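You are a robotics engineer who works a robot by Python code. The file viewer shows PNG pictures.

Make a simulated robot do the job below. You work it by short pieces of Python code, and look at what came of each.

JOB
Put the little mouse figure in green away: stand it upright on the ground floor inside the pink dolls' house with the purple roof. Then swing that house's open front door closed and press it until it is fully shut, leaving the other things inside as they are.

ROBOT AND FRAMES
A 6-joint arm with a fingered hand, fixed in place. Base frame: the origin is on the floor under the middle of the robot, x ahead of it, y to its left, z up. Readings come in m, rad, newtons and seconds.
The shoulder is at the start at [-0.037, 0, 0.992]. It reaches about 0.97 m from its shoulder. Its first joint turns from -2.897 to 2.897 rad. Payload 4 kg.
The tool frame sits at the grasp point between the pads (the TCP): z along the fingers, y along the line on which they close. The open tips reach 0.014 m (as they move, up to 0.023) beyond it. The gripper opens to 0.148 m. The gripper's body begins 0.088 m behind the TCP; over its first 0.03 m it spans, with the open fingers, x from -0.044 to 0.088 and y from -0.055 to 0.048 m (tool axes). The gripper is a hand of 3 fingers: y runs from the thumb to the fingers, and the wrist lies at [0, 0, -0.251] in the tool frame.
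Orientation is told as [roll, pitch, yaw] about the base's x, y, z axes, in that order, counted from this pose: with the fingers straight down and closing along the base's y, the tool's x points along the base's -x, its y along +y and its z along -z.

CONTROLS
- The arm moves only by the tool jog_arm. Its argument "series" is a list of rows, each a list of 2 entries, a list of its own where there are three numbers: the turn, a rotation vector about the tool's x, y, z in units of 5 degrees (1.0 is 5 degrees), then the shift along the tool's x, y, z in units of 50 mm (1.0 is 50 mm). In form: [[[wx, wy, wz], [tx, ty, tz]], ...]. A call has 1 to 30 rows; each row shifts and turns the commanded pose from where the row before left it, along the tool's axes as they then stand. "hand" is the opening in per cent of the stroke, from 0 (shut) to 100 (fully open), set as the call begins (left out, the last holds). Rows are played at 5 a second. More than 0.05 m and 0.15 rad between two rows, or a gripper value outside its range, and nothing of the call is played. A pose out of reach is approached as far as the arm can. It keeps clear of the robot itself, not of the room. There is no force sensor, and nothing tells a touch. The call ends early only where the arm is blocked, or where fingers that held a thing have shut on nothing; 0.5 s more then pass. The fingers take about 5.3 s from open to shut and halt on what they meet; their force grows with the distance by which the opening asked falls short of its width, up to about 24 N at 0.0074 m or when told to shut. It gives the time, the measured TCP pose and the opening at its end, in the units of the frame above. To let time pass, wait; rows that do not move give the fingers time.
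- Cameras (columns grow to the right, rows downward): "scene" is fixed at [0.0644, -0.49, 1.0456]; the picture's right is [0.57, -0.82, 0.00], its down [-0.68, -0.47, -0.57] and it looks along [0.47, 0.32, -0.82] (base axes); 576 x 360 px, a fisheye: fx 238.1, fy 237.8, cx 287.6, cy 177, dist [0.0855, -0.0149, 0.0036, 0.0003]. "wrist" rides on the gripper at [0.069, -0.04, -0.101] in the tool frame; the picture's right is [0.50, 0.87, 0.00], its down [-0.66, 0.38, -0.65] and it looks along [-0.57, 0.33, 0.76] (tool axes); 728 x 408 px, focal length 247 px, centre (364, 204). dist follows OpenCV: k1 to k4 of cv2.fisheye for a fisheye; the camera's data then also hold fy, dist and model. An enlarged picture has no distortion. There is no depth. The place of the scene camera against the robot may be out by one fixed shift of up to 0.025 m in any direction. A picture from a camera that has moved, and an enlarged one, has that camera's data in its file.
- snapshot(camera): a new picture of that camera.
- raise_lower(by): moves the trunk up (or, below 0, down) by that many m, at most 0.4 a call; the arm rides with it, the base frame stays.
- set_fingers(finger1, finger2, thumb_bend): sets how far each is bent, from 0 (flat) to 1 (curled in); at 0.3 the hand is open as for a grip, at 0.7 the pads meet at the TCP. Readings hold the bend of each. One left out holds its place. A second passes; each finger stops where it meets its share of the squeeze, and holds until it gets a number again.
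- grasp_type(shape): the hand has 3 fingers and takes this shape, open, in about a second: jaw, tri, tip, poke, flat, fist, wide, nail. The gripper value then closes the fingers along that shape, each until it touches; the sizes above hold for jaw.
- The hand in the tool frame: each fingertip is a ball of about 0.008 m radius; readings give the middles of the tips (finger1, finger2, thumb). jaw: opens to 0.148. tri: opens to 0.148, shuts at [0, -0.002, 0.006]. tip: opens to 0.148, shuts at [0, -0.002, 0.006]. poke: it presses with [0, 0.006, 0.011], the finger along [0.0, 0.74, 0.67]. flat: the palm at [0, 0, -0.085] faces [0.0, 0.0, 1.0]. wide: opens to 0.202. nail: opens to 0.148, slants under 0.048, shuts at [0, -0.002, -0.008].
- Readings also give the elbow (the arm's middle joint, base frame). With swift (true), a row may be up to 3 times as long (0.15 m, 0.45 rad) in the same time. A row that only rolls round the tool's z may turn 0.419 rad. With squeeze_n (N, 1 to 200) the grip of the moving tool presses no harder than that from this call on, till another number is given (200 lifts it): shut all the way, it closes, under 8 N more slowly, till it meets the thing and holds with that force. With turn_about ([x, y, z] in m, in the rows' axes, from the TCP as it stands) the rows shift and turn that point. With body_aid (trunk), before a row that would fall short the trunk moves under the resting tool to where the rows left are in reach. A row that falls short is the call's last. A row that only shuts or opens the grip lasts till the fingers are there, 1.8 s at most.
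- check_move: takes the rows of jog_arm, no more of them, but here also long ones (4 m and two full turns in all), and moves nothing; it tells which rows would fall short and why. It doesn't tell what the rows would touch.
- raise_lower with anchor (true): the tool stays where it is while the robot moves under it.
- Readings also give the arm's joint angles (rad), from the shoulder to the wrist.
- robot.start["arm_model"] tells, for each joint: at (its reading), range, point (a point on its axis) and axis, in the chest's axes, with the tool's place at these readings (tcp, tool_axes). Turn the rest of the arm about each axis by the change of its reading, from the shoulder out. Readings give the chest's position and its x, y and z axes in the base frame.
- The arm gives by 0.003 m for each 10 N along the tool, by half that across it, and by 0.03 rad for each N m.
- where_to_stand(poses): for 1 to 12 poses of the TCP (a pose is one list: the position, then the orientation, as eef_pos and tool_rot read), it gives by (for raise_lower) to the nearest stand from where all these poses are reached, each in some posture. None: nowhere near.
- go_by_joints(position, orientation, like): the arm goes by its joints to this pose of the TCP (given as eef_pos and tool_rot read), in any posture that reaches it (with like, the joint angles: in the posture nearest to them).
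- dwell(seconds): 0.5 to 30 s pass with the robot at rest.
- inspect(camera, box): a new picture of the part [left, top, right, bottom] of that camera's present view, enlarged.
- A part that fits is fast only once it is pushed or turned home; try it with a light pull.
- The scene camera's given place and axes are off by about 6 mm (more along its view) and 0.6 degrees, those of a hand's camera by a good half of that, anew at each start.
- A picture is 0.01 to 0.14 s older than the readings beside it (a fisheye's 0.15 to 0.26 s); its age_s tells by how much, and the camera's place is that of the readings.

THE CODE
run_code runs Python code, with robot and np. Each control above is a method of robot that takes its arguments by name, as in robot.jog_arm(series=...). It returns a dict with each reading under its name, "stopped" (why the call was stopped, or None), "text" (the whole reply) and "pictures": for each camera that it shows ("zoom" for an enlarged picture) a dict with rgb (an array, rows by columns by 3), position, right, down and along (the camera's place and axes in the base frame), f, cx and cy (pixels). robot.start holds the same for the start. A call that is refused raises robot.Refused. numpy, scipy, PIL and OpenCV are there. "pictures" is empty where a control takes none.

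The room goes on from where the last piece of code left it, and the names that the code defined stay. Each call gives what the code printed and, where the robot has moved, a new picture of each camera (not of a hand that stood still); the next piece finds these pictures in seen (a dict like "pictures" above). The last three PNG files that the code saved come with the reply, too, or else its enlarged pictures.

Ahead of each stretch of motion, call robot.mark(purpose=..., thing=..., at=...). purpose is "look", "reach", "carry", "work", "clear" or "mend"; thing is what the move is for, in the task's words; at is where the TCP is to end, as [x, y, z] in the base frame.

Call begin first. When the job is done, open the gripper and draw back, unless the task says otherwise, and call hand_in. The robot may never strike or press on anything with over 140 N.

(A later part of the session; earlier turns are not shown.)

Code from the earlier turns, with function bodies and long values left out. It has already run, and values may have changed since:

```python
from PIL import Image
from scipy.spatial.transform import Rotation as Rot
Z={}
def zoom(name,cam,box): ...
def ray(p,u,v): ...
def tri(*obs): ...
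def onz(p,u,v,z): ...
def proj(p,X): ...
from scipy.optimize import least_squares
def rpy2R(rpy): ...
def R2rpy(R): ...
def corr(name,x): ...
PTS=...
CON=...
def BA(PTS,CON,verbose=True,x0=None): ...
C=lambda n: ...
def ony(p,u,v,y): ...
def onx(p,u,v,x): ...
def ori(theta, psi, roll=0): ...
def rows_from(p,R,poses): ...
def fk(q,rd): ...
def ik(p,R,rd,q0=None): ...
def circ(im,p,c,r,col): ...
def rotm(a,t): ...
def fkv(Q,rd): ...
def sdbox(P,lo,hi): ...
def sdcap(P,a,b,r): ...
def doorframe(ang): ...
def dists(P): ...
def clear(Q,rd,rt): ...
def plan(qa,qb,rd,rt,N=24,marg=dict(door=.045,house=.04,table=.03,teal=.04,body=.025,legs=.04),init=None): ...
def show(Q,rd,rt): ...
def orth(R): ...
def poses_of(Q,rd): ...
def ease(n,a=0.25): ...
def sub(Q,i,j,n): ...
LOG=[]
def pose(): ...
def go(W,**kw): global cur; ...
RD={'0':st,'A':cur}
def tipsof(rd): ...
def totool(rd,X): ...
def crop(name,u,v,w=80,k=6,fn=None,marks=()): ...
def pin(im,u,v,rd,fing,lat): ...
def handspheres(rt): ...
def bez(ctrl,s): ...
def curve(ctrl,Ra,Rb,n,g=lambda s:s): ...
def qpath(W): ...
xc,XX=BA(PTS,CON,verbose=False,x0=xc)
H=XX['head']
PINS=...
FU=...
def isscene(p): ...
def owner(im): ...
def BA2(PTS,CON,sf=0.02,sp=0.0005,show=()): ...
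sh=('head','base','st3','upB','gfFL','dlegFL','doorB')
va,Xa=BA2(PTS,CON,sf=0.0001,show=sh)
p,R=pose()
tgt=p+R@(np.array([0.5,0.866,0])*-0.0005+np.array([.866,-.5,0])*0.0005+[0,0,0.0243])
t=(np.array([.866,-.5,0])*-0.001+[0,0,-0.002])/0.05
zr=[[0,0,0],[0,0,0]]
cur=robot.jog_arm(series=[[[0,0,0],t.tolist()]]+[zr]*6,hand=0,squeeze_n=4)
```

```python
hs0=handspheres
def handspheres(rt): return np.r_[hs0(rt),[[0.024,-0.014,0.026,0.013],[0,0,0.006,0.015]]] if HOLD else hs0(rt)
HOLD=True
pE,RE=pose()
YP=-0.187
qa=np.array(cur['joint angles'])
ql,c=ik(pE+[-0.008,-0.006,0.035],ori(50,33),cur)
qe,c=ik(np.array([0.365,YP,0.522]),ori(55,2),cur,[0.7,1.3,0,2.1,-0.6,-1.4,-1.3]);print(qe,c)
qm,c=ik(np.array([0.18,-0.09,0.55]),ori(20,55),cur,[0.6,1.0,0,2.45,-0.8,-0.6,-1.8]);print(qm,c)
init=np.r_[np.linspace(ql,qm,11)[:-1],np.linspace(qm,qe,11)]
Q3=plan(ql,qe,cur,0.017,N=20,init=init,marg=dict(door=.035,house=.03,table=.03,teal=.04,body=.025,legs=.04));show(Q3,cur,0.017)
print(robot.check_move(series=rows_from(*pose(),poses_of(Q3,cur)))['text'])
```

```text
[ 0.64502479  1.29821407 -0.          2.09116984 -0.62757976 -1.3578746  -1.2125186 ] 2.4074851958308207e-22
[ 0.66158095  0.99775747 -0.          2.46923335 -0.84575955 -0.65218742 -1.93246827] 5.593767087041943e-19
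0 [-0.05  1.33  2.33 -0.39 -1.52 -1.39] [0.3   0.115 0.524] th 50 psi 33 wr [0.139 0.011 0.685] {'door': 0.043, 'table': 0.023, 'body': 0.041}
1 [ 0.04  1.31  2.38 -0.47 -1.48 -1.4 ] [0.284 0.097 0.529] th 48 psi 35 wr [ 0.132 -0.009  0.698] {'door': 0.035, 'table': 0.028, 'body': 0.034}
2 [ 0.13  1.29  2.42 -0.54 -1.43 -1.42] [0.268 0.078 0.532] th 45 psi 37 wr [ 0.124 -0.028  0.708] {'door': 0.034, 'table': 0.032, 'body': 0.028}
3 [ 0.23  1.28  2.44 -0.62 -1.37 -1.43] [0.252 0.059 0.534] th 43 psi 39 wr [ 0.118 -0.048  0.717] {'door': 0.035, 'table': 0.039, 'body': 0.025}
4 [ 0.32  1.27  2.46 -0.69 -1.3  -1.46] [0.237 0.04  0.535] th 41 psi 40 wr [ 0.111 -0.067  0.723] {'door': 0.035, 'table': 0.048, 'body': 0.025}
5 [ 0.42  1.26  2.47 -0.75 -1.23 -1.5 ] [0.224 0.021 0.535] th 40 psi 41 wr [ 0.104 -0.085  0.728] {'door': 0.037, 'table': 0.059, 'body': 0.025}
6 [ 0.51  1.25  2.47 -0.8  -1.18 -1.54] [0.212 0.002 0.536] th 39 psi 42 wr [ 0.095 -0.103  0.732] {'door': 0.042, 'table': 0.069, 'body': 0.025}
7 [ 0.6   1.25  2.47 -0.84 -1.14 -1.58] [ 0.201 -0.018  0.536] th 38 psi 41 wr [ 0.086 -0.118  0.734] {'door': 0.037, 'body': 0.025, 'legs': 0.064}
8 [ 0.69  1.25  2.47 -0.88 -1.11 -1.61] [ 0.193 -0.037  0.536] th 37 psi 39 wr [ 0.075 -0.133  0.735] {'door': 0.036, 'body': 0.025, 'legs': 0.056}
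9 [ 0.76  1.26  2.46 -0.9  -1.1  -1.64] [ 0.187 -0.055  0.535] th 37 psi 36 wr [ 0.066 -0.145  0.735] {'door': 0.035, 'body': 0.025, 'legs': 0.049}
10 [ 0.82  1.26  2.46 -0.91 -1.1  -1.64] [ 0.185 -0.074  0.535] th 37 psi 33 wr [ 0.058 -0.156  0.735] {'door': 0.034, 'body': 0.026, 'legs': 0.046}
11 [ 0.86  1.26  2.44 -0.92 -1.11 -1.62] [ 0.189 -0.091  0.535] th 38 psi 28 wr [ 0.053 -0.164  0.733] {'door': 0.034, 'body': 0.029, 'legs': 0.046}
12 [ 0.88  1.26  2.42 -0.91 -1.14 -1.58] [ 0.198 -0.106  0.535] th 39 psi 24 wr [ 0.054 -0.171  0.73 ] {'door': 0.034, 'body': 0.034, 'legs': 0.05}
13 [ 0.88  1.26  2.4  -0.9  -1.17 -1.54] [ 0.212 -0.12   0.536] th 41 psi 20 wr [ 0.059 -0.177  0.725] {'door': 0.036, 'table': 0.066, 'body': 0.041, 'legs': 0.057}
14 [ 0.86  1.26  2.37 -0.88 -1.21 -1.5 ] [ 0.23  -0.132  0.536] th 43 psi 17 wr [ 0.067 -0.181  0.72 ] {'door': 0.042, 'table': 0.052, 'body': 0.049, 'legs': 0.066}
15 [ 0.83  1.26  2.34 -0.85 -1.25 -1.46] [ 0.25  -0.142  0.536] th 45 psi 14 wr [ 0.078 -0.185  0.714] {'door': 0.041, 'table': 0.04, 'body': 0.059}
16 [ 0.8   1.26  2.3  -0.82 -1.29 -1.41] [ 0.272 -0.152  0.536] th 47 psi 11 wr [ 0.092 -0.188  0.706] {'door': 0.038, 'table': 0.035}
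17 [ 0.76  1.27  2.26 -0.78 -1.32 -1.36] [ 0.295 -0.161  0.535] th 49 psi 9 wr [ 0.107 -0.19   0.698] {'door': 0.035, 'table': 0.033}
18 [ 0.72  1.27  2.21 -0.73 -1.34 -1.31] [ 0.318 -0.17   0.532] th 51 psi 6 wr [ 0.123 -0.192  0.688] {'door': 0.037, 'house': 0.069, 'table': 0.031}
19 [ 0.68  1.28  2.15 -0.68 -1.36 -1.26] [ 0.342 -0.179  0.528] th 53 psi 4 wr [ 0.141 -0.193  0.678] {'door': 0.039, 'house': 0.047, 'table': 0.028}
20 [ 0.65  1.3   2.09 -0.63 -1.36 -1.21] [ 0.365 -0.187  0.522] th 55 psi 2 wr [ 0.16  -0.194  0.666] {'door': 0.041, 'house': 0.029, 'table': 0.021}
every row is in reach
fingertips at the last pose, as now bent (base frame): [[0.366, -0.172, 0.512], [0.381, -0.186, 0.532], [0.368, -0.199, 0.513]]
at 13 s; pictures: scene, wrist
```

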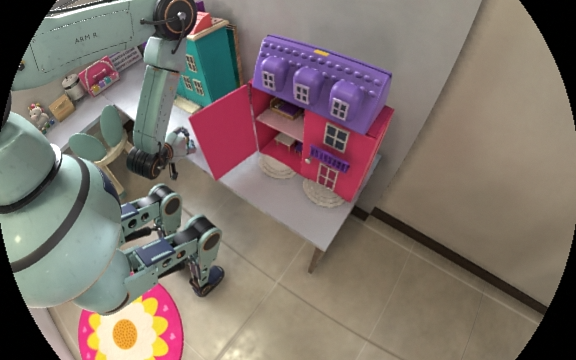

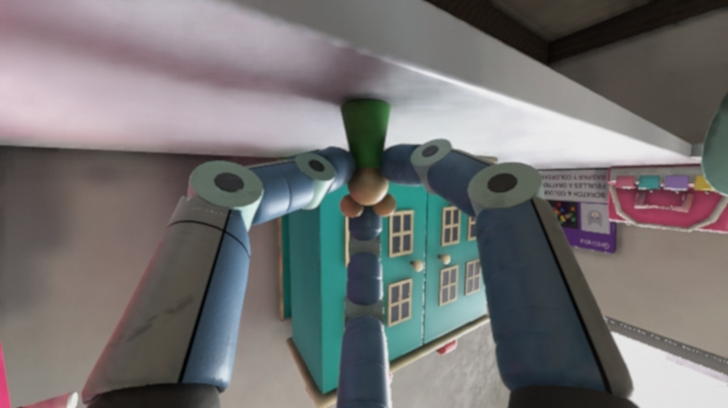

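```python
CMD=list(pose())
def go(W,**kw):
    global cur
    cur=robot.jog_arm(series=rows_from(*CMD,W),**kw);LOG.append(cur);CMD[:]=[np.array(W[-1][0]),W[-1][1]]
    p,R=pose();print(cur['text']);print('err',(p-W[-1][0]).round(4),np.degrees(Rot.from_matrix(R@W[-1][1].T).as_rotvec()).round(2),'fk',fk(cur['joint angles'],cur)[0].round(4))
    if cur['stopped']: CMD[:]=[p,R]
W3=poses_of(Q3,cur)
robot.mark(purpose='carry',thing='little mouse figure in green',at=[0.45,YP,0.496])
go(curve([pE,pE+[0,0,0.025],W3[0][0]],RE,W3[0][1],6,g=lambda s:s*s));RD['F']=cur
zoom('wF1','wrist',[300,95,430,235]);zoom('sF1','scene',[160,114,204,158])
for k,r_ in RD.items(): print(k,(np.array(r_['eef_pos'])-fk(r_['joint angles'],r_)[0]).round(4))
```

```text
time: 14.4
eef_pos: [0.3008, 0.1138, 0.5231]
tool_rot: [0.536, -0.722, -0.153]
grip_width: 0.0166
shape: jaw
bend: [0.65, 0.65, 0.66]
fingertips: [[0.0151, 0.0096, 0.0059], [-0.014, 0.0084, 0.0063], [0.0002, -0.0142, 0.0062]]
joint angles: [-0.038, 1.325, 0.0, 2.332, -0.4, -1.511, -1.396]
elbow: [0.3385, 0.0164, 0.9708]
joints allow a turn about the tool's z of: [4.363, -1.571]
trunk travel left (down, up): [-0.141, 0.176]
chest position: [-0.0666, 0.0001, 0.9977]
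chest axes: [[0.9799, 0.0, -0.1993], [0.0, 1.0, -0.0001], [0.1993, 0.0001, 0.9799]]
err [ 0.0005 -0.0015 -0.0011] [-0.03  0.2   0.11] fk [0.3005 0.1137 0.5232]
wF1 (408, 728, 3) 720.4 361.1 317.7
sF1 (576, 576, 3) 2148.8 1311.2 690.0
0 [-0.0006  0.0008 -0.0003]
A [-0.0003  0.0001 -0.0009]
B [ 0.0008 -0.     -0.0001]
C [-0.0016  0.001   0.0006]
D [ 0.0004 -0.0001 -0.0004]
E [-0.      0.0007  0.0004]
F [ 0.0003  0.0001 -0.0001]
at 14 s; pictures: scene, wrist, 095_zoom.png, 096_zoom.png
```

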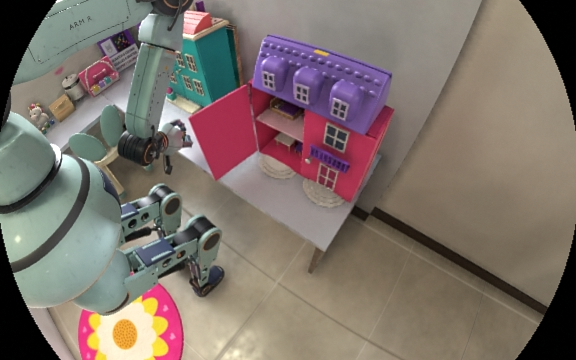

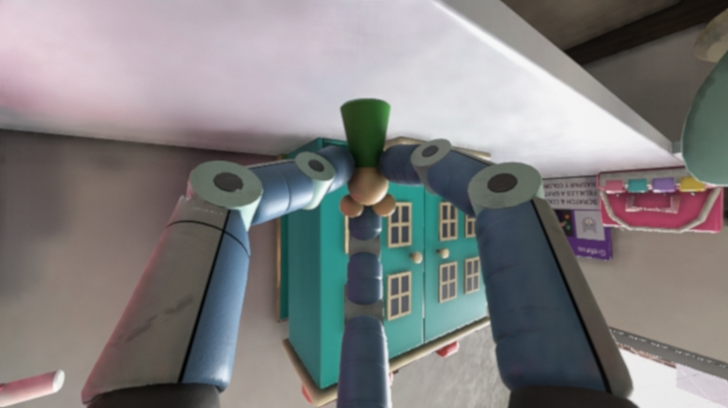

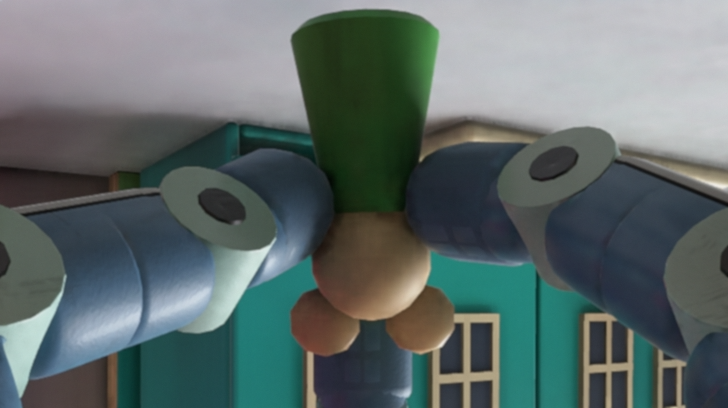

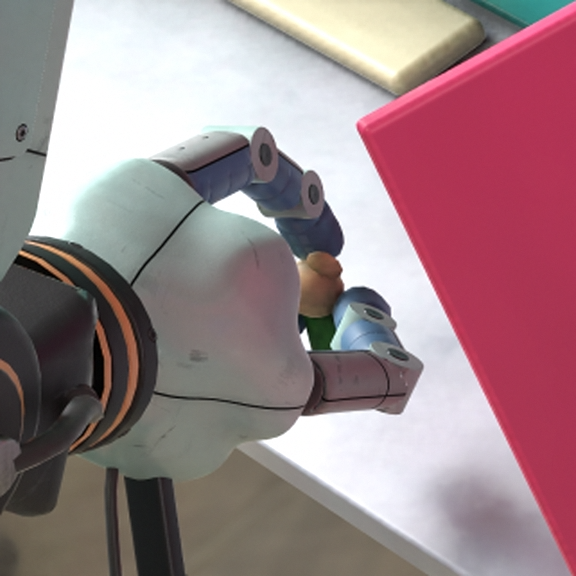

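```python
def fkpose(rd):
    a,b,_=fk(rd['joint angles'],rd);return a,orth(b)
CMD[:]=fkpose(cur)
Wc=poses_of(sub(Q3,0,20,30),cur)
chk=robot.check_move(series=rows_from(*CMD,Wc))['text'];print(chk)
if chk.startswith('every'):
    robot.mark(purpose='carry',thing='little mouse figure in green',at=[0.45,YP,0.496])
    go(Wc);RD['G']=cur
    zoom('wG1','wrist',[300,95,430,235]);zoom('wG2','wrist',[220,40,510,200]);zoom('sG1','scene',[230,115,310,195])
```

```text
every row is in reach
fingertips at the last pose, as now bent (base frame): [[0.365, -0.17, 0.513], [0.38, -0.185, 0.533], [0.367, -0.198, 0.514]]
time: 20.8
eef_pos: [0.3663, -0.1857, 0.5247]
tool_rot: [0.623, -0.789, -0.754]
grip_width: 0.0166
shape: jaw
bend: [0.66, 0.66, 0.66]
fingertips: [[0.014, 0.0074, 0.0047], [-0.0145, 0.0079, 0.0048], [-0.0008, -0.0148, 0.0064]]
joint angles: [0.642, 1.293, 0.0, 2.094, -0.628, -1.36, -1.211]
elbow: [0.2655, -0.2228, 0.9961]
joints allow a turn about the tool's z of: [4.189, -1.745]
trunk travel left (down, up): [-0.141, 0.176]
chest position: [-0.0666, 0.0, 0.9977]
chest axes: [[0.98, 0.0, -0.1992], [0.0, 1.0, 0.0], [0.1992, 0.0, 0.98]]
err [0.0013 0.0012 0.0027] [ 0.08 -0.09  0.1 ] fk [ 0.367  -0.1859  0.5244]
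wG1 (408, 728, 3) 720.4 361.1 317.7
wG2 (408, 728, 3) 620.6 361.5 414.9
sG1 (576, 576, 3) 1663.7 416.2 447.4
at 21 s; pictures: scene, wrist, 100_zoom.png, 101_zoom.png, 102_zoom.png
```

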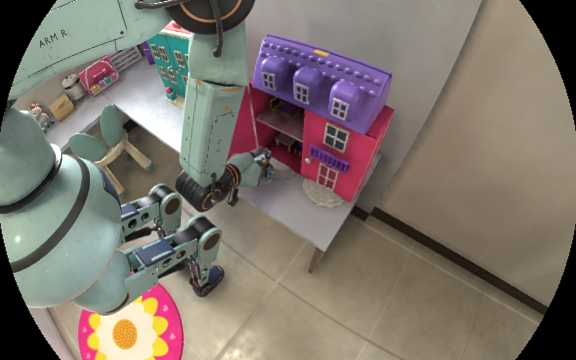

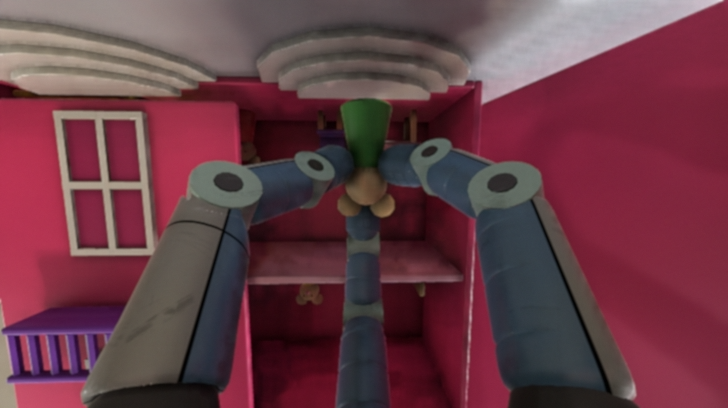

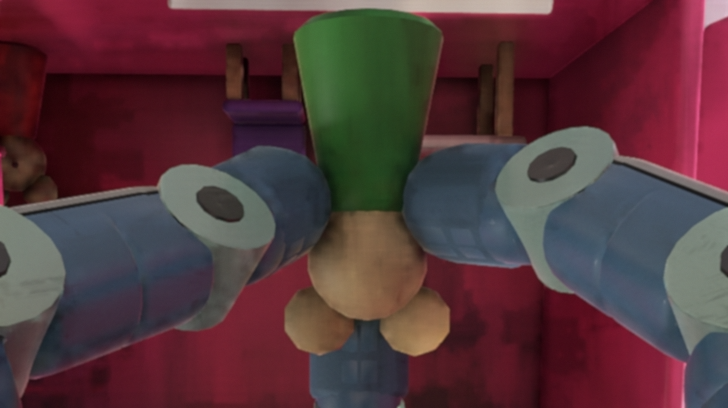

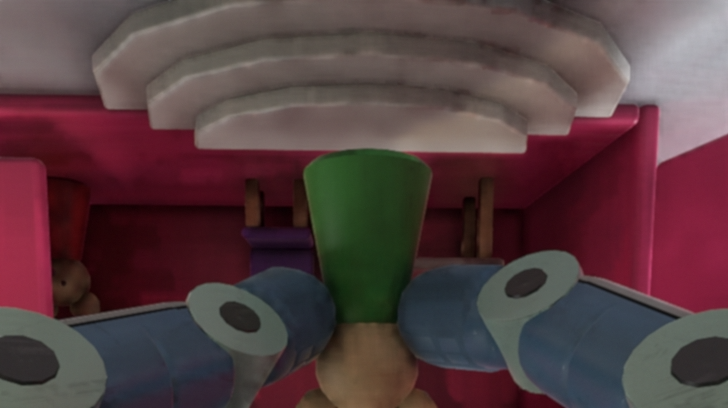

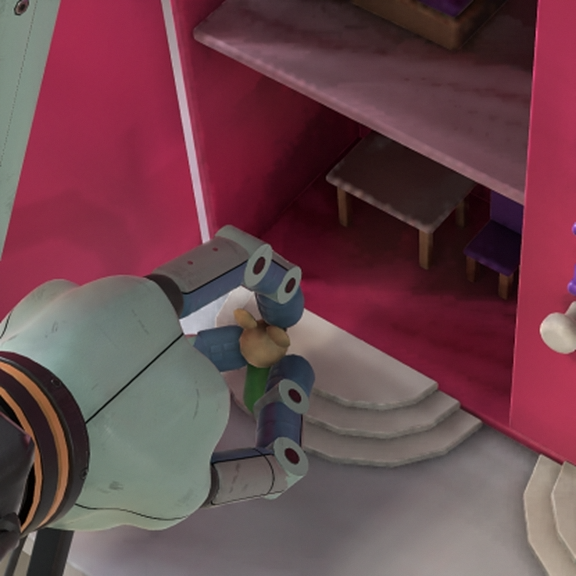

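```python
Z['wG']=seen['wrist']
zoom('wG3','wrist',[240,225,490,340])
crop('wG2',600,130,80);crop('wG1',368,90,90,5);Image.fromarray(Z['wG3']['rgb']).save('a.png')
```

```text
wG3 (408, 728, 3) 719.9 361.1 -24.6
at 21 s; pictures: wG2_c.png, wG1_c.png, a.png
```

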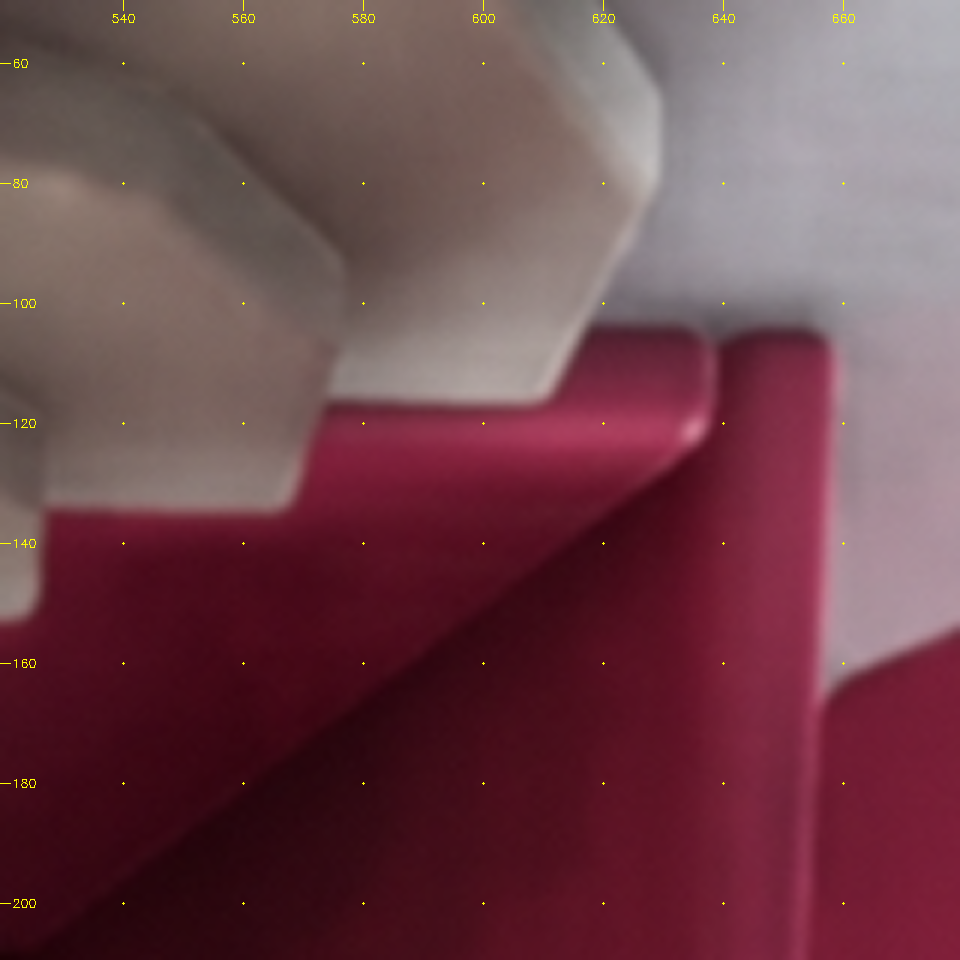

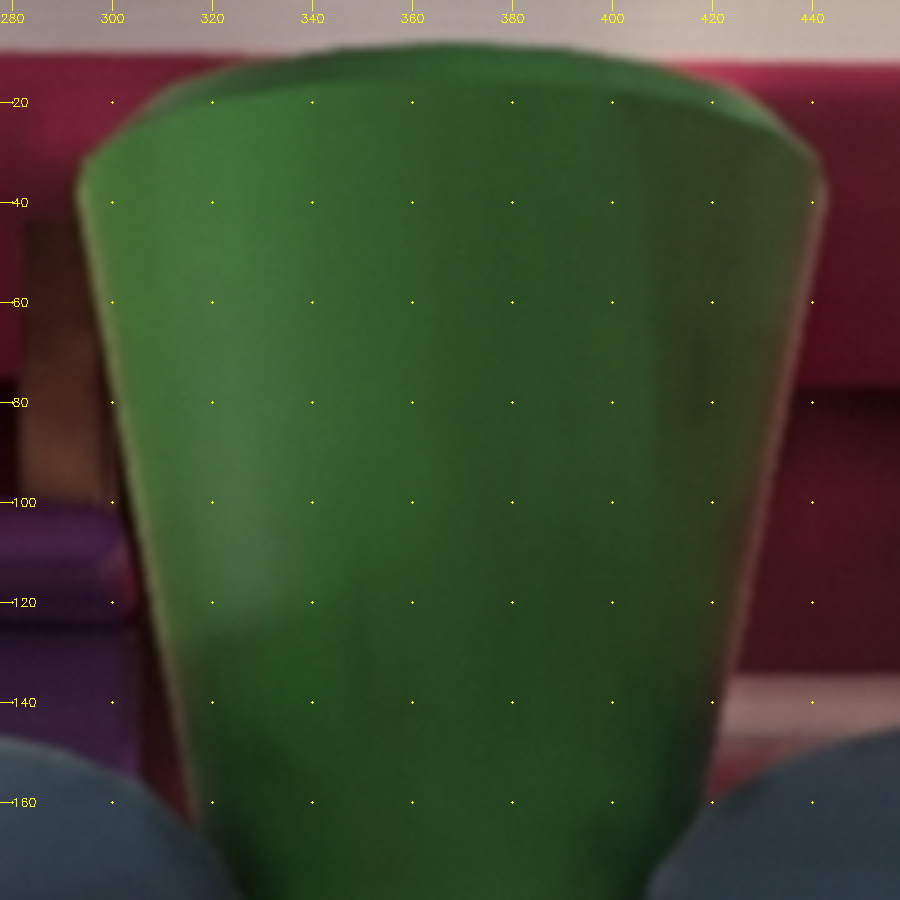

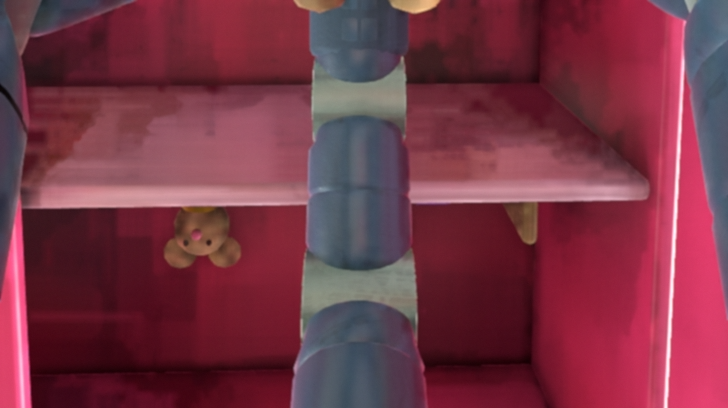

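```python
OWN={im:owner(im) for im in Z}
for im in ('w1','wA1','wB1','wC1','wD1','wE1','wG1'):
    rd=RD[OWN[im]];a,b=fkpose(rd);p=Z[im]
    print(im,totool(rd,p['position']).round(4),((p['position']-a)@b).round(4),(p['along']@rpy2R(rd['tool_rot'])).round(4),(p['along']@b).round(4))
RAW=dict(RD)
def fixpic(p,rd):
    a,b=fkpose(rd);e=np.array(rd['eef_pos']);dR=b@rpy2R(rd['tool_rot']).T;p=dict(p)
    if p.get('fixed') or isscene(p): return p
    p['position']=a+dR@(p['position']-e)
    for k in ('right','down','along'): p[k]=dR@p[k]
    p['fixed']=True;return p
def fixrd(rd):
    a,b=fkpose(rd);rd=dict(rd);rd['eef_pos']=a;rd['tool_rot']=R2rpy(b);return rd
for im in Z:
    if OWN[im]: Z[im]=fixpic(Z[im],RAW[OWN[im]])
for k in RD: RD[k]=fixrd(RAW[k])
PTS['st1'].append(('wG2',611,116.5));PTS['st2'].append(('wG2',568,135));PTS['st3'].append(('wG2',525.5,153))
PTS['gfFL'].append(('wG2',636,122));PTS['wallB'].append(('wG2',658,105));PTS['dlegFL'].append(('wG2',486,179));PTS['rdBL'].append(('wG2',46,159))
PTS['upT'].append(('wG3',647,199));PTS['upB'].append(('wG3',647,183))
PTS.update({'st1R':[('sA2',499,403),('wG2',104,109)],'st2R':[('sA2',469,377),('wG2',151,129)],'st3R':[('sA2',441,353),('wG2',196,149)],'chleg':[('sA2',528,241),('wG2',251,180)]})
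PTS['head'].append(('wD1',364.5,271));PTS['earL'].append(('wD1',412,331));PTS['earR'].append(('wD1',315.5,329));PTS['base'].append(('wD1',365,39))
PINS+=[('sG1',259,265,'G','2','pip',1),('sG1',289,286,'G','2','dip',1),('sG1',291,456,'G','t','pip',-1),('sG1',294,396,'G','t','dip',-1),('wG1',219,203,'G','t','dip',1),('wG1',552,163,'G','1','dip',1),('wG2',23,360,'G','t','pip',1),('wG2',707,361,'G','1','pip',1)]
sh=('head','base','st1','st3','st3R','upB','upT','gfFL','wallB','dlegFL','dtabFL','chleg','rdBL','knob','doorB')
va,Xa=BA2(PTS,CON,sf=0.0001,show=sh)
xc=va[:12];XX=Xa
hd=tri((C('wG1'),367.5,263),(C('sG1'),264,345));print('head now',hd,totool(RD['G'],hd[0]))
def atdepth(im,u,v,dep):
    p=C(im);c,d=ray(p,u,v);return c+d*dep/(d@p['along'])
pD=C('wD1');dh=(XX['head']-pD['position'])@pD['along'];db=(XX['base']-pD['position'])@pD['along']
def width(im,v):
    row=Z[im]['rgb'][v-1:v+2].astype(float).mean(0);g=(row[:,1]-0.5*(row[:,0]+row[:,2]));e=np.abs(np.gradient(row,axis=0)).sum(1)
    idx=np.where(g[270:470]>8)[0]+270;o=[]
    for i in (idx[0],idx[-1]):
        w=e[i-4:i+5]**2;o.append((np.arange(i-4,i+5)*w).sum()/w.sum())
    return np.round(o,1),round(o[1]-o[0],1)
for im,v0 in (('wD1',44),('wE1',37),('wF1',37),('wG1',37)): print(im,[width(im,v0+k) for k in (8,30,60)])
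print(dh,db,'base now',atdepth('wG1',368,31,db*147/150))
```

```text
w1 [ 0.0686 -0.0413 -0.1014] [ 0.0694 -0.0405 -0.1009] [-0.5661  0.3264  0.757 ] [-0.5676  0.3263  0.7559]
wA1 [ 0.0678 -0.0399 -0.1013] [ 0.0678 -0.04   -0.1004] [-0.5676  0.3252  0.7563] [-0.5659  0.3274  0.7566]
wB1 [ 0.0685 -0.0407 -0.1019] [ 0.0679 -0.041  -0.1015] [-0.5665  0.3257  0.7569] [-0.5666  0.3273  0.7561]
wC1 [ 0.0681 -0.0418 -0.0999] [ 0.0688 -0.0404 -0.101 ] [-0.566   0.3257  0.7573] [-0.5655  0.3264  0.7574]
wD1 [ 0.0693 -0.0398 -0.1015] [ 0.0692 -0.0401 -0.1011] [-0.5661  0.326   0.7572] [-0.5652  0.326   0.7578]
wE1 [ 0.0698 -0.0398 -0.1015] [ 0.0695 -0.0393 -0.1015] [-0.5675  0.3264  0.7559] [-0.5662  0.3283  0.756 ]
wG1 [ 0.0684 -0.0415 -0.1002] [ 0.0685 -0.0411 -0.1011] [-0.5642  0.3267  0.7583] [-0.5629  0.3252  0.7599]
cost 61.4 [ 0.0017  0.0137  0.01   -0.003  -0.0083 -0.0013  0.0007  0.001   0.0123 -0.0055 -0.001  -0.0025  0.      0.    ] sd [0.0017 0.0024 0.0022 0.0027 0.0028 0.0021 0.0019 0.0018 0.0012 0.0028 0.0022 0.002  0.0001 0.0001]
{'0': array([ 0.0001, -0.0001,  0.0001, -0.0002, -0.0012, -0.0012]), 'A': array([-0.    , -0.0017, -0.0012,  0.0015,  0.0011,  0.0053]), 'B': array([ 0.0009,  0.0003, -0.0008, -0.0001,  0.0003,  0.0001]), 'C': array([-0.0007,  0.0014,  0.0006, -0.    ,  0.    ,  0.0002]), 'D': array([ 0.0006, -0.0013, -0.0001,  0.0001,  0.    , -0.    ]), 'E': array([ 0.,  0.,  0., -0.,  0.,  0.]), 'F': array([-0., -0., -0.,  0., -0.,  0.]), 'G': array([-0.0017,  0.001 ,  0.0003, -0.0004,  0.0002, -0.0016])}
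{('0', 'f', 'dip'): [0.0778, -0.0145], ('0', 'f', 'pip'): [0.0664, -0.0465], ('0', 't', 'dip'): [0.0802, -0.014], ('0', 't', 'pip'): [0.0678, -0.046], ('A', 'f', 'dip'): [0.0511, -0.012], ('A', 'f', 'pip'): [0.0591, -0.0439], ('A', 't', 'dip'): [0.0461, -0.0134], ('A', 't', 'pip'): [0.0621, -0.0437], ('C', 'f', 'dip'): [0.0455, -0.0073], ('C', 'f', 'pip'): [0.0558, -0.0399], ('C', 't', 'dip'): [0.0423, -0.0115], ('C', 't', 'pip'): [0.0601, -0.0407], ('G', 'f', 'dip'): [0.0329, -0.0074], ('G', 'f', 'pip'): [0.0472, -0.0376], ('G', 't', 'dip'): [0.0268, -0.0104], ('G', 't', 'pip'): [0.048, -0.0372]} {('f', 'dip'): 0.0091, ('f', 'pip'): 0.0097, ('t', 'dip'): 0.0075, ('t', 'pip'): 0.0082}
head [0.3119 0.1227 0.4864] [0.0016 0.002  0.0017] tool [ 0.2027  0.2398 -0.0117]
base [0.3118 0.1228 0.4494] [0.0017 0.0021 0.0018] tool [0.2291 0.2247 0.0095]
st1 [ 0.4288 -0.114   0.4541] [0.0017 0.0022 0.0018] tool [0.0515 0.0491 0.0954]
st3 [ 0.4288 -0.1379  0.4642] [0.0016 0.0022 0.0018] tool [0.0328 0.0323 0.0889]
st3R [ 0.4285 -0.2294  0.4643] [0.0016 0.0022 0.0018] tool [-0.0113 -0.0478  0.0857]
upB [ 0.4341 -0.1063  0.5952] [0.0013 0.0022 0.0015] tool [-0.0476  0.1152  0.0192]
upT [ 0.434  -0.1059  0.5996] [0.0013 0.0022 0.0015] tool [-0.0506  0.1174  0.0166]
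gfFL [ 0.4318 -0.1052  0.4545] [0.0017 0.0022 0.0018] tool [0.0538 0.0578 0.0979]
wallB [ 0.4317 -0.0994  0.4498] [0.0018 0.0022 0.0018] tool [0.06   0.0608 0.1006]
dlegFL [ 0.4854 -0.1363  0.4565] [0.0018 0.0022 0.0018] tool [0.0099 0.0449 0.1397]
dtabFL [ 0.4828 -0.1287  0.4874] [0.0021 0.0023 0.0019] tool [-0.007   0.0636  0.1201]
chleg [ 0.4927 -0.2233  0.4559] [0.0017 0.0023 0.0018] tool [-0.0354 -0.0296  0.1433]
rdBL [ 0.4243 -0.2683  0.4686] [0.0016 0.0022 0.0018] tool [-0.031  -0.0812  0.0786]
knob [ 0.4102 -0.2977  0.5692] [0.0012 0.0022 0.0017] tool [-0.1093 -0.0692  0.0086]
doorB [ 0.2566 -0.0741  0.4694] [0.0013 0.0021 0.002 ] tool [ 0.1483  0.0465 -0.0533]
head now (array([ 0.3686, -0.1854,  0.5222]), [0.0006, 0.0006]) [ 0.00100513 -0.00004219  0.00263402]
wD1 [(array([298. , 437.4]), np.float64(139.4)), (array([295.5, 433.2]), np.float64(137.7)), (array([300.5, 427.6]), np.float64(127.1))]
wE1 [(array([303. , 437.2]), np.float64(134.2)), (array([298.4, 433.7]), np.float64(135.3)), (array([303.2, 429.2]), np.float64(126.0))]
wF1 [(array([291.3, 437.1]), np.float64(145.8)), (array([296.1, 433.4]), np.float64(137.3)), (array([302.6, 428.8]), np.float64(126.3))]
wG1 [(array([294. , 439.4]), np.float64(145.4)), (array([298.3, 434.7]), np.float64(136.4)), (array([303.3, 428.5]), np.float64(125.2))]
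0.11921290791730386 0.11527027583225792 base now [ 0.36837173 -0.18590385  0.48568684]
at 21 s; pictures: none, as the robot has not moved
```

```python
cu=np.array([np.sqrt(3)/2,-0.5,0]);cr=np.array([0.5,np.sqrt(3)/2,0]);ca=-0.6534*cu+[0,0,0.757];ca/=np.linalg.norm(ca);cd=np.cross(ca,cr);cp=0.0797*cu+[0,0,-0.1011];print(cd)
def fixpic(p,rd):
    if isscene(p): return p
    a,b=fkpose(rd);p=dict(p);p['position']=a+b@cp;p['right']=b@cr;p['down']=b@cd;p['along']=b@ca;return p
for im in Z:
    if OWN.get(im): Z[im]=fixpic(Z[im],RAW[OWN[im]])
owner=lambda im:OWN[im]
def zoom(name,cam,box):
    r=robot.inspect(camera=cam,box=box);Z[name]=fixpic(r['pictures']['zoom'],cur);OWN[name]=None if cam=='scene' else list(RD)[-1];return Z[name]
va,Xa=BA2(PTS,CON,sf=0.0001,sp=0.0004,show=sh)
xc=va[:12];XX=Xa
hd=tri((C('wG1'),367.5,263),(C('sG1'),264,345));print('head now',hd,totool(RD['G'],hd[0]))
Image.fromarray(np.concatenate([Z[k]['rgb'][0:370,270:470] for k in ('wD1','wF1','wG1')],1)).resize((1500,925),Image.BICUBIC).save('cmp.png')
crop('sG1',265,345,80)
```

```text
[-0.6555876   0.37850368 -0.65340635]
cost 46.6 [ 0.0013  0.0139  0.0109 -0.0035 -0.0073 -0.0013 -0.0007  0.0012  0.0117 -0.0055 -0.0029 -0.0037  0.     -0.    ] sd [0.0016 0.002  0.0019 0.0023 0.0024 0.0017 0.0015 0.0014 0.0008 0.0024 0.0019 0.0018 0.0001 0.0001]
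{'0': array([ 0.    , -0.    ,  0.0002,  0.    , -0.0009, -0.0011]), 'A': array([ 0.0001, -0.0009, -0.0008,  0.0009,  0.0004,  0.0051]), 'B': array([ 0.0004,  0.0001, -0.0001, -0.0001, -0.    ,  0.0001]), 'C': array([ 0.0001,  0.0008, -0.    , -0.    ,  0.0001,  0.0001]), 'D': array([-0.0001, -0.0002,  0.0001,  0.    ,  0.    , -0.    ]), 'E': array([ 0., -0.,  0., -0.,  0., -0.]), 'F': array([-0., -0.,  0., -0., -0., -0.]), 'G': array([-0.0007,  0.0005, -0.    , -0.0003,  0.0006, -0.0011])}
{('0', 'f', 'dip'): [0.0777, -0.0148], ('0', 'f', 'pip'): [0.0663, -0.0469], ('0', 't', 'dip'): [0.0796, -0.0156], ('0', 't', 'pip'): [0.0674, -0.0469], ('A', 'f', 'dip'): [0.0515, -0.0106], ('A', 'f', 'pip'): [0.0595, -0.0431], ('A', 't', 'dip'): [0.0474, -0.0137], ('A', 't', 'pip'): [0.0635, -0.0438], ('C', 'f', 'dip'): [0.0461, -0.0098], ('C', 'f', 'pip'): [0.0564, -0.0421], ('C', 't', 'dip'): [0.0418, -0.0139], ('C', 't', 'pip'): [0.0596, -0.0426], ('G', 'f', 'dip'): [0.033, -0.0094], ('G', 'f', 'pip'): [0.0472, -0.0395], ('G', 't', 'dip'): [0.0269, -0.0132], ('G', 't', 'pip'): [0.0478, -0.0393]} {('f', 'dip'): 0.0093, ('f', 'pip'): 0.0099, ('t', 'dip'): 0.0082, ('t', 'pip'): 0.0086}
head [0.3118 0.1222 0.4866] [0.0012 0.0014 0.0013] tool [ 0.2029  0.2398 -0.0129]
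base [0.3116 0.1222 0.4496] [0.0014 0.0015 0.0014] tool [0.2293 0.2245 0.0082]
st1 [ 0.4283 -0.1149  0.4551] [0.0014 0.0016 0.0014] tool [0.0511 0.0488 0.0933]
st3 [ 0.4283 -0.1388  0.4652] [0.0013 0.0016 0.0014] tool [0.0324 0.0321 0.0869]
st3R [ 0.4281 -0.2301  0.4654] [0.0013 0.0017 0.0014] tool [-0.0117 -0.0479  0.0837]
upB [ 0.4338 -0.1069  0.5959] [0.001  0.0017 0.0012] tool [-0.0478  0.1151  0.0175]
upT [ 0.4338 -0.1065  0.6004] [0.001  0.0017 0.0012] tool [-0.0508  0.1173  0.0149]
gfFL [ 0.4314 -0.1061  0.4555] [0.0014 0.0017 0.0014] tool [0.0535 0.0575 0.0959]
wallB [ 0.4313 -0.1004  0.4508] [0.0015 0.0017 0.0014] tool [0.0596 0.0605 0.0986]
dlegFL [ 0.4848 -0.1373  0.4576] [0.0015 0.0017 0.0014] tool [0.0095 0.0446 0.1375]
dtabFL [ 0.4824 -0.1296  0.4883] [0.0018 0.0017 0.0016] tool [-0.0073  0.0634  0.1183]
chleg [ 0.4921 -0.2242  0.4571] [0.0015 0.0017 0.0014] tool [-0.0358 -0.0298  0.1411]
rdBL [ 0.4242 -0.2691  0.4696] [0.0014 0.0017 0.0014] tool [-0.0315 -0.0813  0.0769]
knob [ 0.4098 -0.2984  0.5702] [0.0011 0.0017 0.0014] tool [-0.1096 -0.0692  0.0066]
doorB [ 0.2563 -0.0748  0.4698] [0.0011 0.0015 0.0016] tool [ 0.1483  0.0463 -0.0548]
head now (array([ 0.3682, -0.1857,  0.5233]), [0.0002, 0.0002]) [0.00028312 0.00004618 0.00166919]
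at 21 s; pictures: cmp.png, sG1_c.png
```

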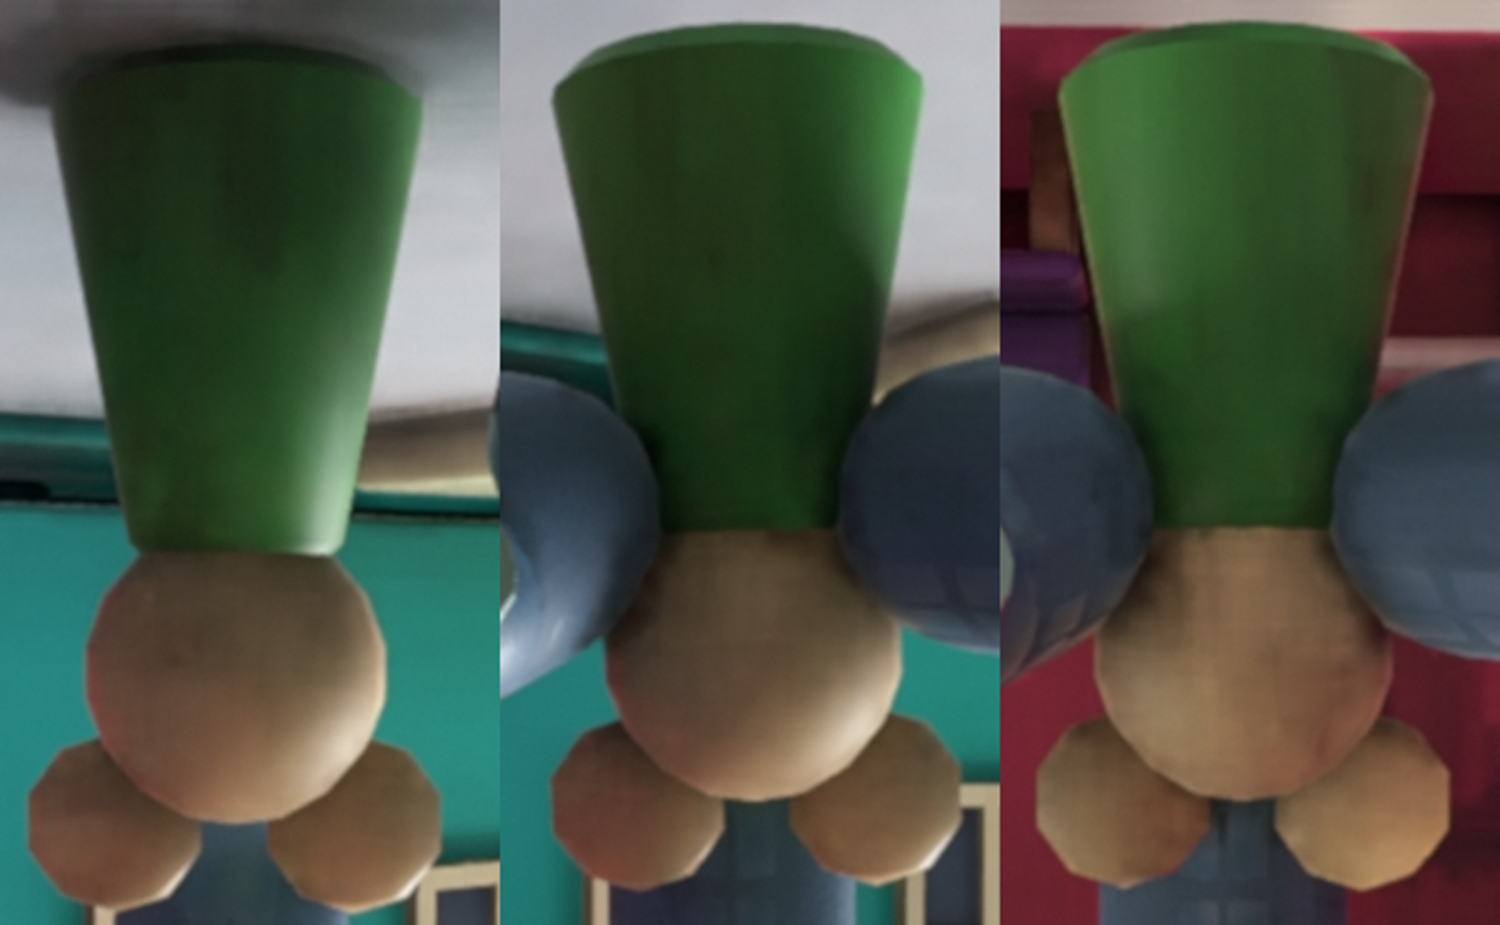

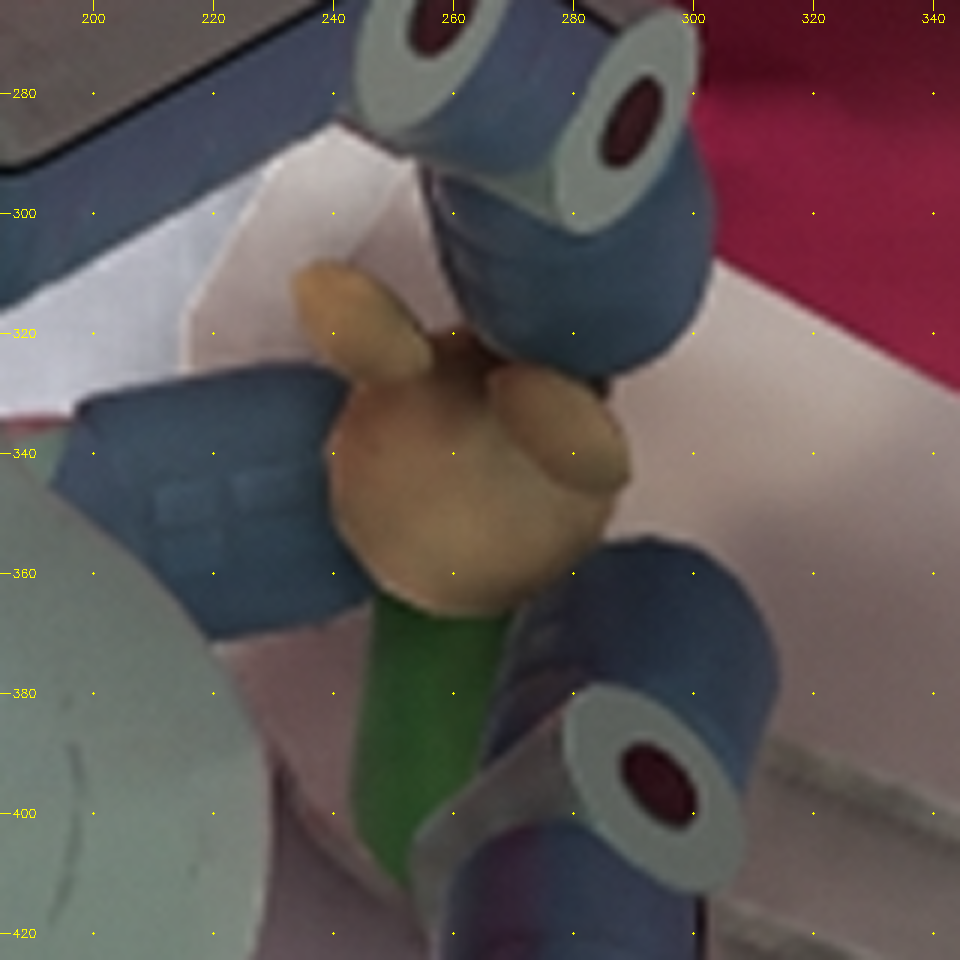

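```python
CMD[:]=fkpose(cur);p,R=CMD
ctrl=np.array([p,[0.40,-0.1865,0.516],[0.432,-0.187,0.5135],[0.450,-0.187,0.510],[0.4562,-0.187,0.503],[0.457,-0.187,0.4968]])
from scipy.interpolate import PchipInterpolator
s=np.r_[0,np.cumsum(np.linalg.norm(np.diff(ctrl,axis=0),axis=1)**0.7)]
Wi=[(x,R) for x in PchipInterpolator(s/s[-1],ctrl)(ease(14))]
print(np.array([w[0] for w in Wi]).round(4))
robot.mark(purpose='carry',thing='little mouse figure in green',at=[0.457,-0.187,0.494])
go(Wi);RAW['H']=cur;RD['H']=fixrd(cur)
zoom('wH1','wrist',[300,95,430,235]);zoom('wH2','wrist',[290,70,440,170]);zoom('sH1','scene',[255,115,315,175])
```

```text
[[ 0.3697 -0.186   0.5235]
 [ 0.3753 -0.1861  0.5217]
 [ 0.3835 -0.1862  0.5193]
 [ 0.3931 -0.1864  0.5171]
 [ 0.4027 -0.1865  0.5157]
 [ 0.4126 -0.1867  0.5149]
 [ 0.4224 -0.1869  0.5143]
 [ 0.4316 -0.187   0.5135]
 [ 0.4405 -0.187   0.5124]
 [ 0.4483 -0.187   0.5107]
 [ 0.454  -0.187   0.5069]
 [ 0.4564 -0.187   0.502 ]
 [ 0.4569 -0.187   0.4986]
 [ 0.457  -0.187   0.4968]]
time: 23.8
eef_pos: [0.4552, -0.1853, 0.495]
tool_rot: [0.623, -0.789, -0.754]
grip_width: 0.017
shape: jaw
bend: [0.65, 0.66, 0.66]
fingertips: [[0.0147, 0.0078, 0.0047], [-0.0142, 0.008, 0.0048], [-0.0008, -0.0148, 0.0064]]
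joint angles: [0.506, 1.316, 0.0, 1.85, -0.536, -1.183, -1.066]
elbow: [0.293, -0.1775, 0.9834]
joints allow a turn about the tool's z of: [4.014, -1.92]
trunk travel left (down, up): [-0.141, 0.176]
chest position: [-0.0665, 0.0, 0.9977]
chest axes: [[0.9799, 0.0, -0.1993], [0.0, 1.0, 0.0], [0.1993, 0.0, 0.9799]]
err [-0.0018  0.0017 -0.0018] [ 0.04  0.14 -0.04] fk [ 0.4548 -0.1865  0.4953]
at 24 s; pictures: scene, wrist, 106_zoom.png, 107_zoom.png, 108_zoom.png
```

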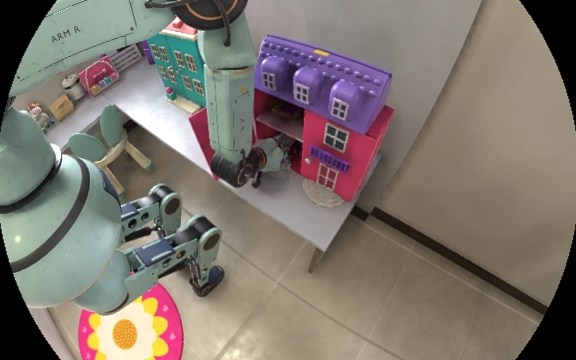

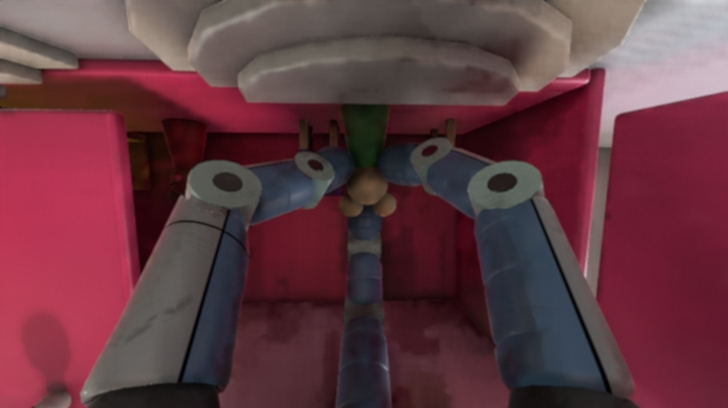

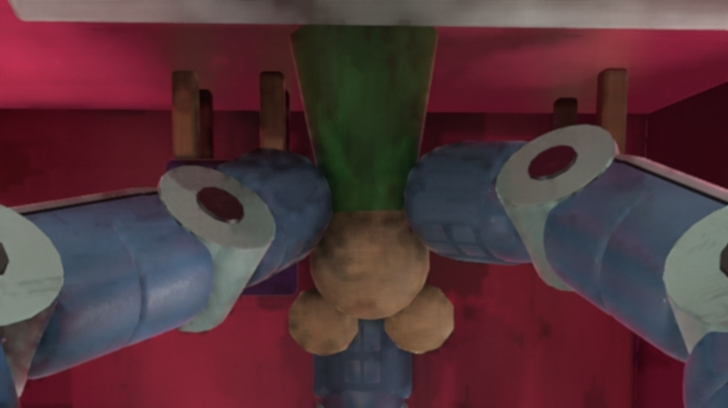

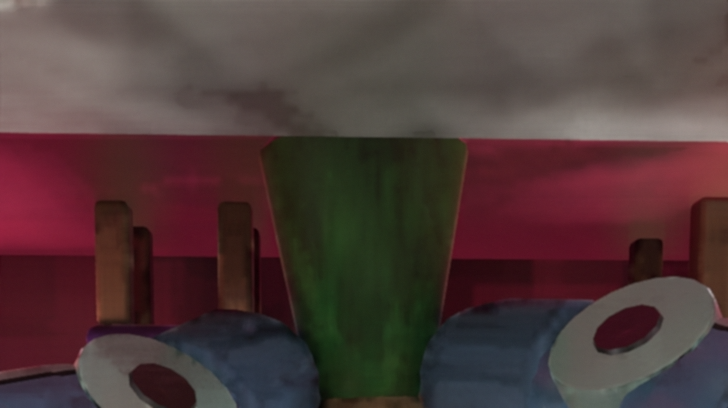

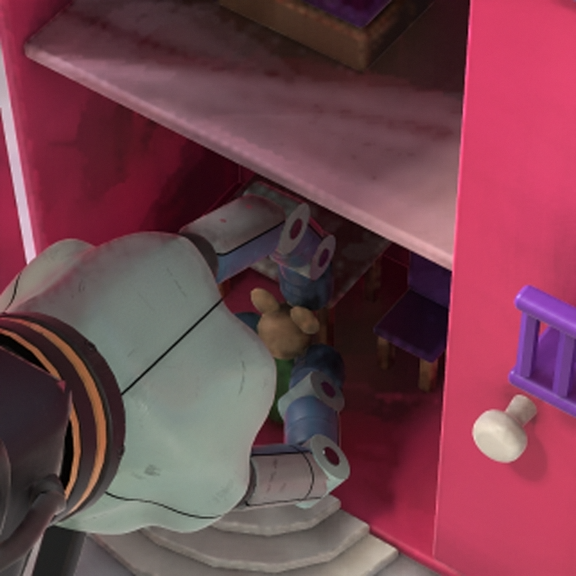

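```python
zoom('wH3','wrist',[480,50,630,140]);zoom('wH4','wrist',[30,40,270,140])
pD=C('wD1');dh=(XX['head']-pD['position'])@pD['along'];db=(XX['base']-pD['position'])@pD['along']
print('head',tri((C('wH1'),370,262),(C('sH1'),285,330)),atdepth('wH1',370,262,dh))
print('base',atdepth('wH1',364,30.5,db),'ref on table',atdepth('wD1',365,39,db))
print('legs',onx(C('wH1'),185,70,XX['chleg'][0]),onx(C('wH1'),613,68,XX['dlegFL'][0]),'step',onx(C('wH1'),364,25,XX['st3'][0]))
print(tri((C('wH1'),180,70),(C('sA2'),528,241)),tri((C('wH1'),607,68),(C('sA2'),321,149)))
print(proj(C('wH3'),[XX['gfFL'],XX['wallB']]))
```

```text
head (array([ 0.4597, -0.1856,  0.4942]), [0.0004, 0.0004]) [ 0.45727814 -0.18601273  0.49391722]
base [ 0.45719016 -0.18704846  0.45702126] ref on table [0.31158448 0.12229429 0.44959637]
legs [ 0.4921 -0.2226  0.4555] [ 0.4848 -0.1361  0.4561] step [ 0.4283 -0.1881  0.4644]
(array([ 0.4931, -0.2238,  0.4554]), [0.0001, 0.0001]) (array([ 0.4858, -0.1367,  0.4559]), [0.0003, 0.0003])
[[498.86626527 151.7999783 ]
 [573.65054705  92.48326954]]
at 24 s; pictures: 110_zoom.png, 111_zoom.png
```

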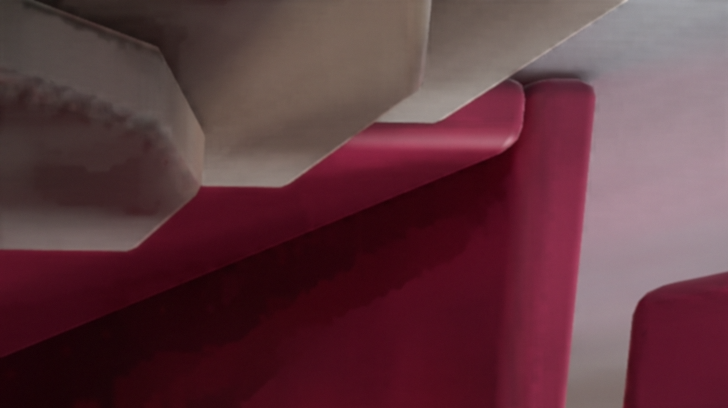

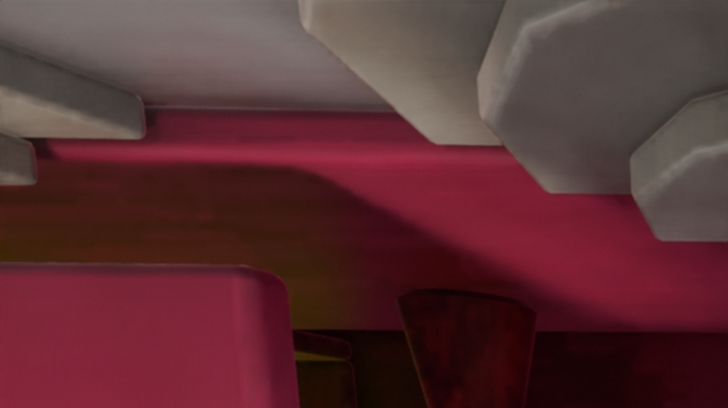

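```python
robot.mark(purpose='carry',thing='little mouse figure in green',at=[0.455,-0.1865,0.4938])
p,R=CMD
go([(p+[0,0,-0.0009],R),(p+[0,0,-0.0015],R)])
robot.mark(purpose='clear',thing='little mouse figure in green',at=[0.455,-0.1865,0.4938])
go([tuple(CMD)]*3,hand=27);RAW['I']=cur;RD['I']=fixrd(cur)
zoom('wI1','wrist',[300,95,430,235]);zoom('sI1','scene',[255,115,315,175]);None
```

```text
time: 24.3
eef_pos: [0.4554, -0.1853, 0.4953]
tool_rot: [0.623, -0.789, -0.754]
grip_width: 0.017
shape: jaw
bend: [0.65, 0.66, 0.66]
fingertips: [[0.0147, 0.0078, 0.0047], [-0.0142, 0.008, 0.0048], [-0.0008, -0.0148, 0.0064]]
joint angles: [0.506, 1.316, 0.0, 1.85, -0.534, -1.183, -1.066]
elbow: [0.293, -0.179, 0.9829]
joints allow a turn about the tool's z of: [4.014, -1.92]
trunk travel left (down, up): [-0.141, 0.176]
chest position: [-0.0666, 0.0, 0.9977]
chest axes: [[0.9799, 0.0, -0.1993], [0.0, 1.0, 0.0], [0.1993, 0.0, 0.9799]]
err [-0.0016  0.0017 -0.    ] [ 0.04  0.14 -0.04] fk [ 0.4547 -0.187   0.4953]
time: 25.9
eef_pos: [0.4543, -0.1866, 0.4949]
tool_rot: [0.623, -0.789, -0.754]
grip_width: 0.0399
shape: jaw
bend: [0.59, 0.59, 0.59]
fingertips: [[0.0239, 0.0141, 0.0056], [-0.0238, 0.014, 0.0062], [0.0001, -0.0277, 0.006]]
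joint angles: [0.506, 1.318, 0.0, 1.847, -0.534, -1.183, -1.066]
elbow: [0.2926, -0.1802, 0.9844]
joints allow a turn about the tool's z of: [4.014, -1.92]
trunk travel left (down, up): [-0.141, 0.176]
chest position: [-0.0666, 0.0, 0.9977]
chest axes: [[0.9799, 0.0, -0.1993], [0.0, 1.0, 0.0], [0.1993, 0.0, 0.9799]]
err [-0.0027  0.0004 -0.0004] [ 0.04  0.14 -0.04] fk [ 0.4551 -0.1872  0.4947]
at 26 s; pictures: scene, wrist, 114_zoom.png, 115_zoom.png
```

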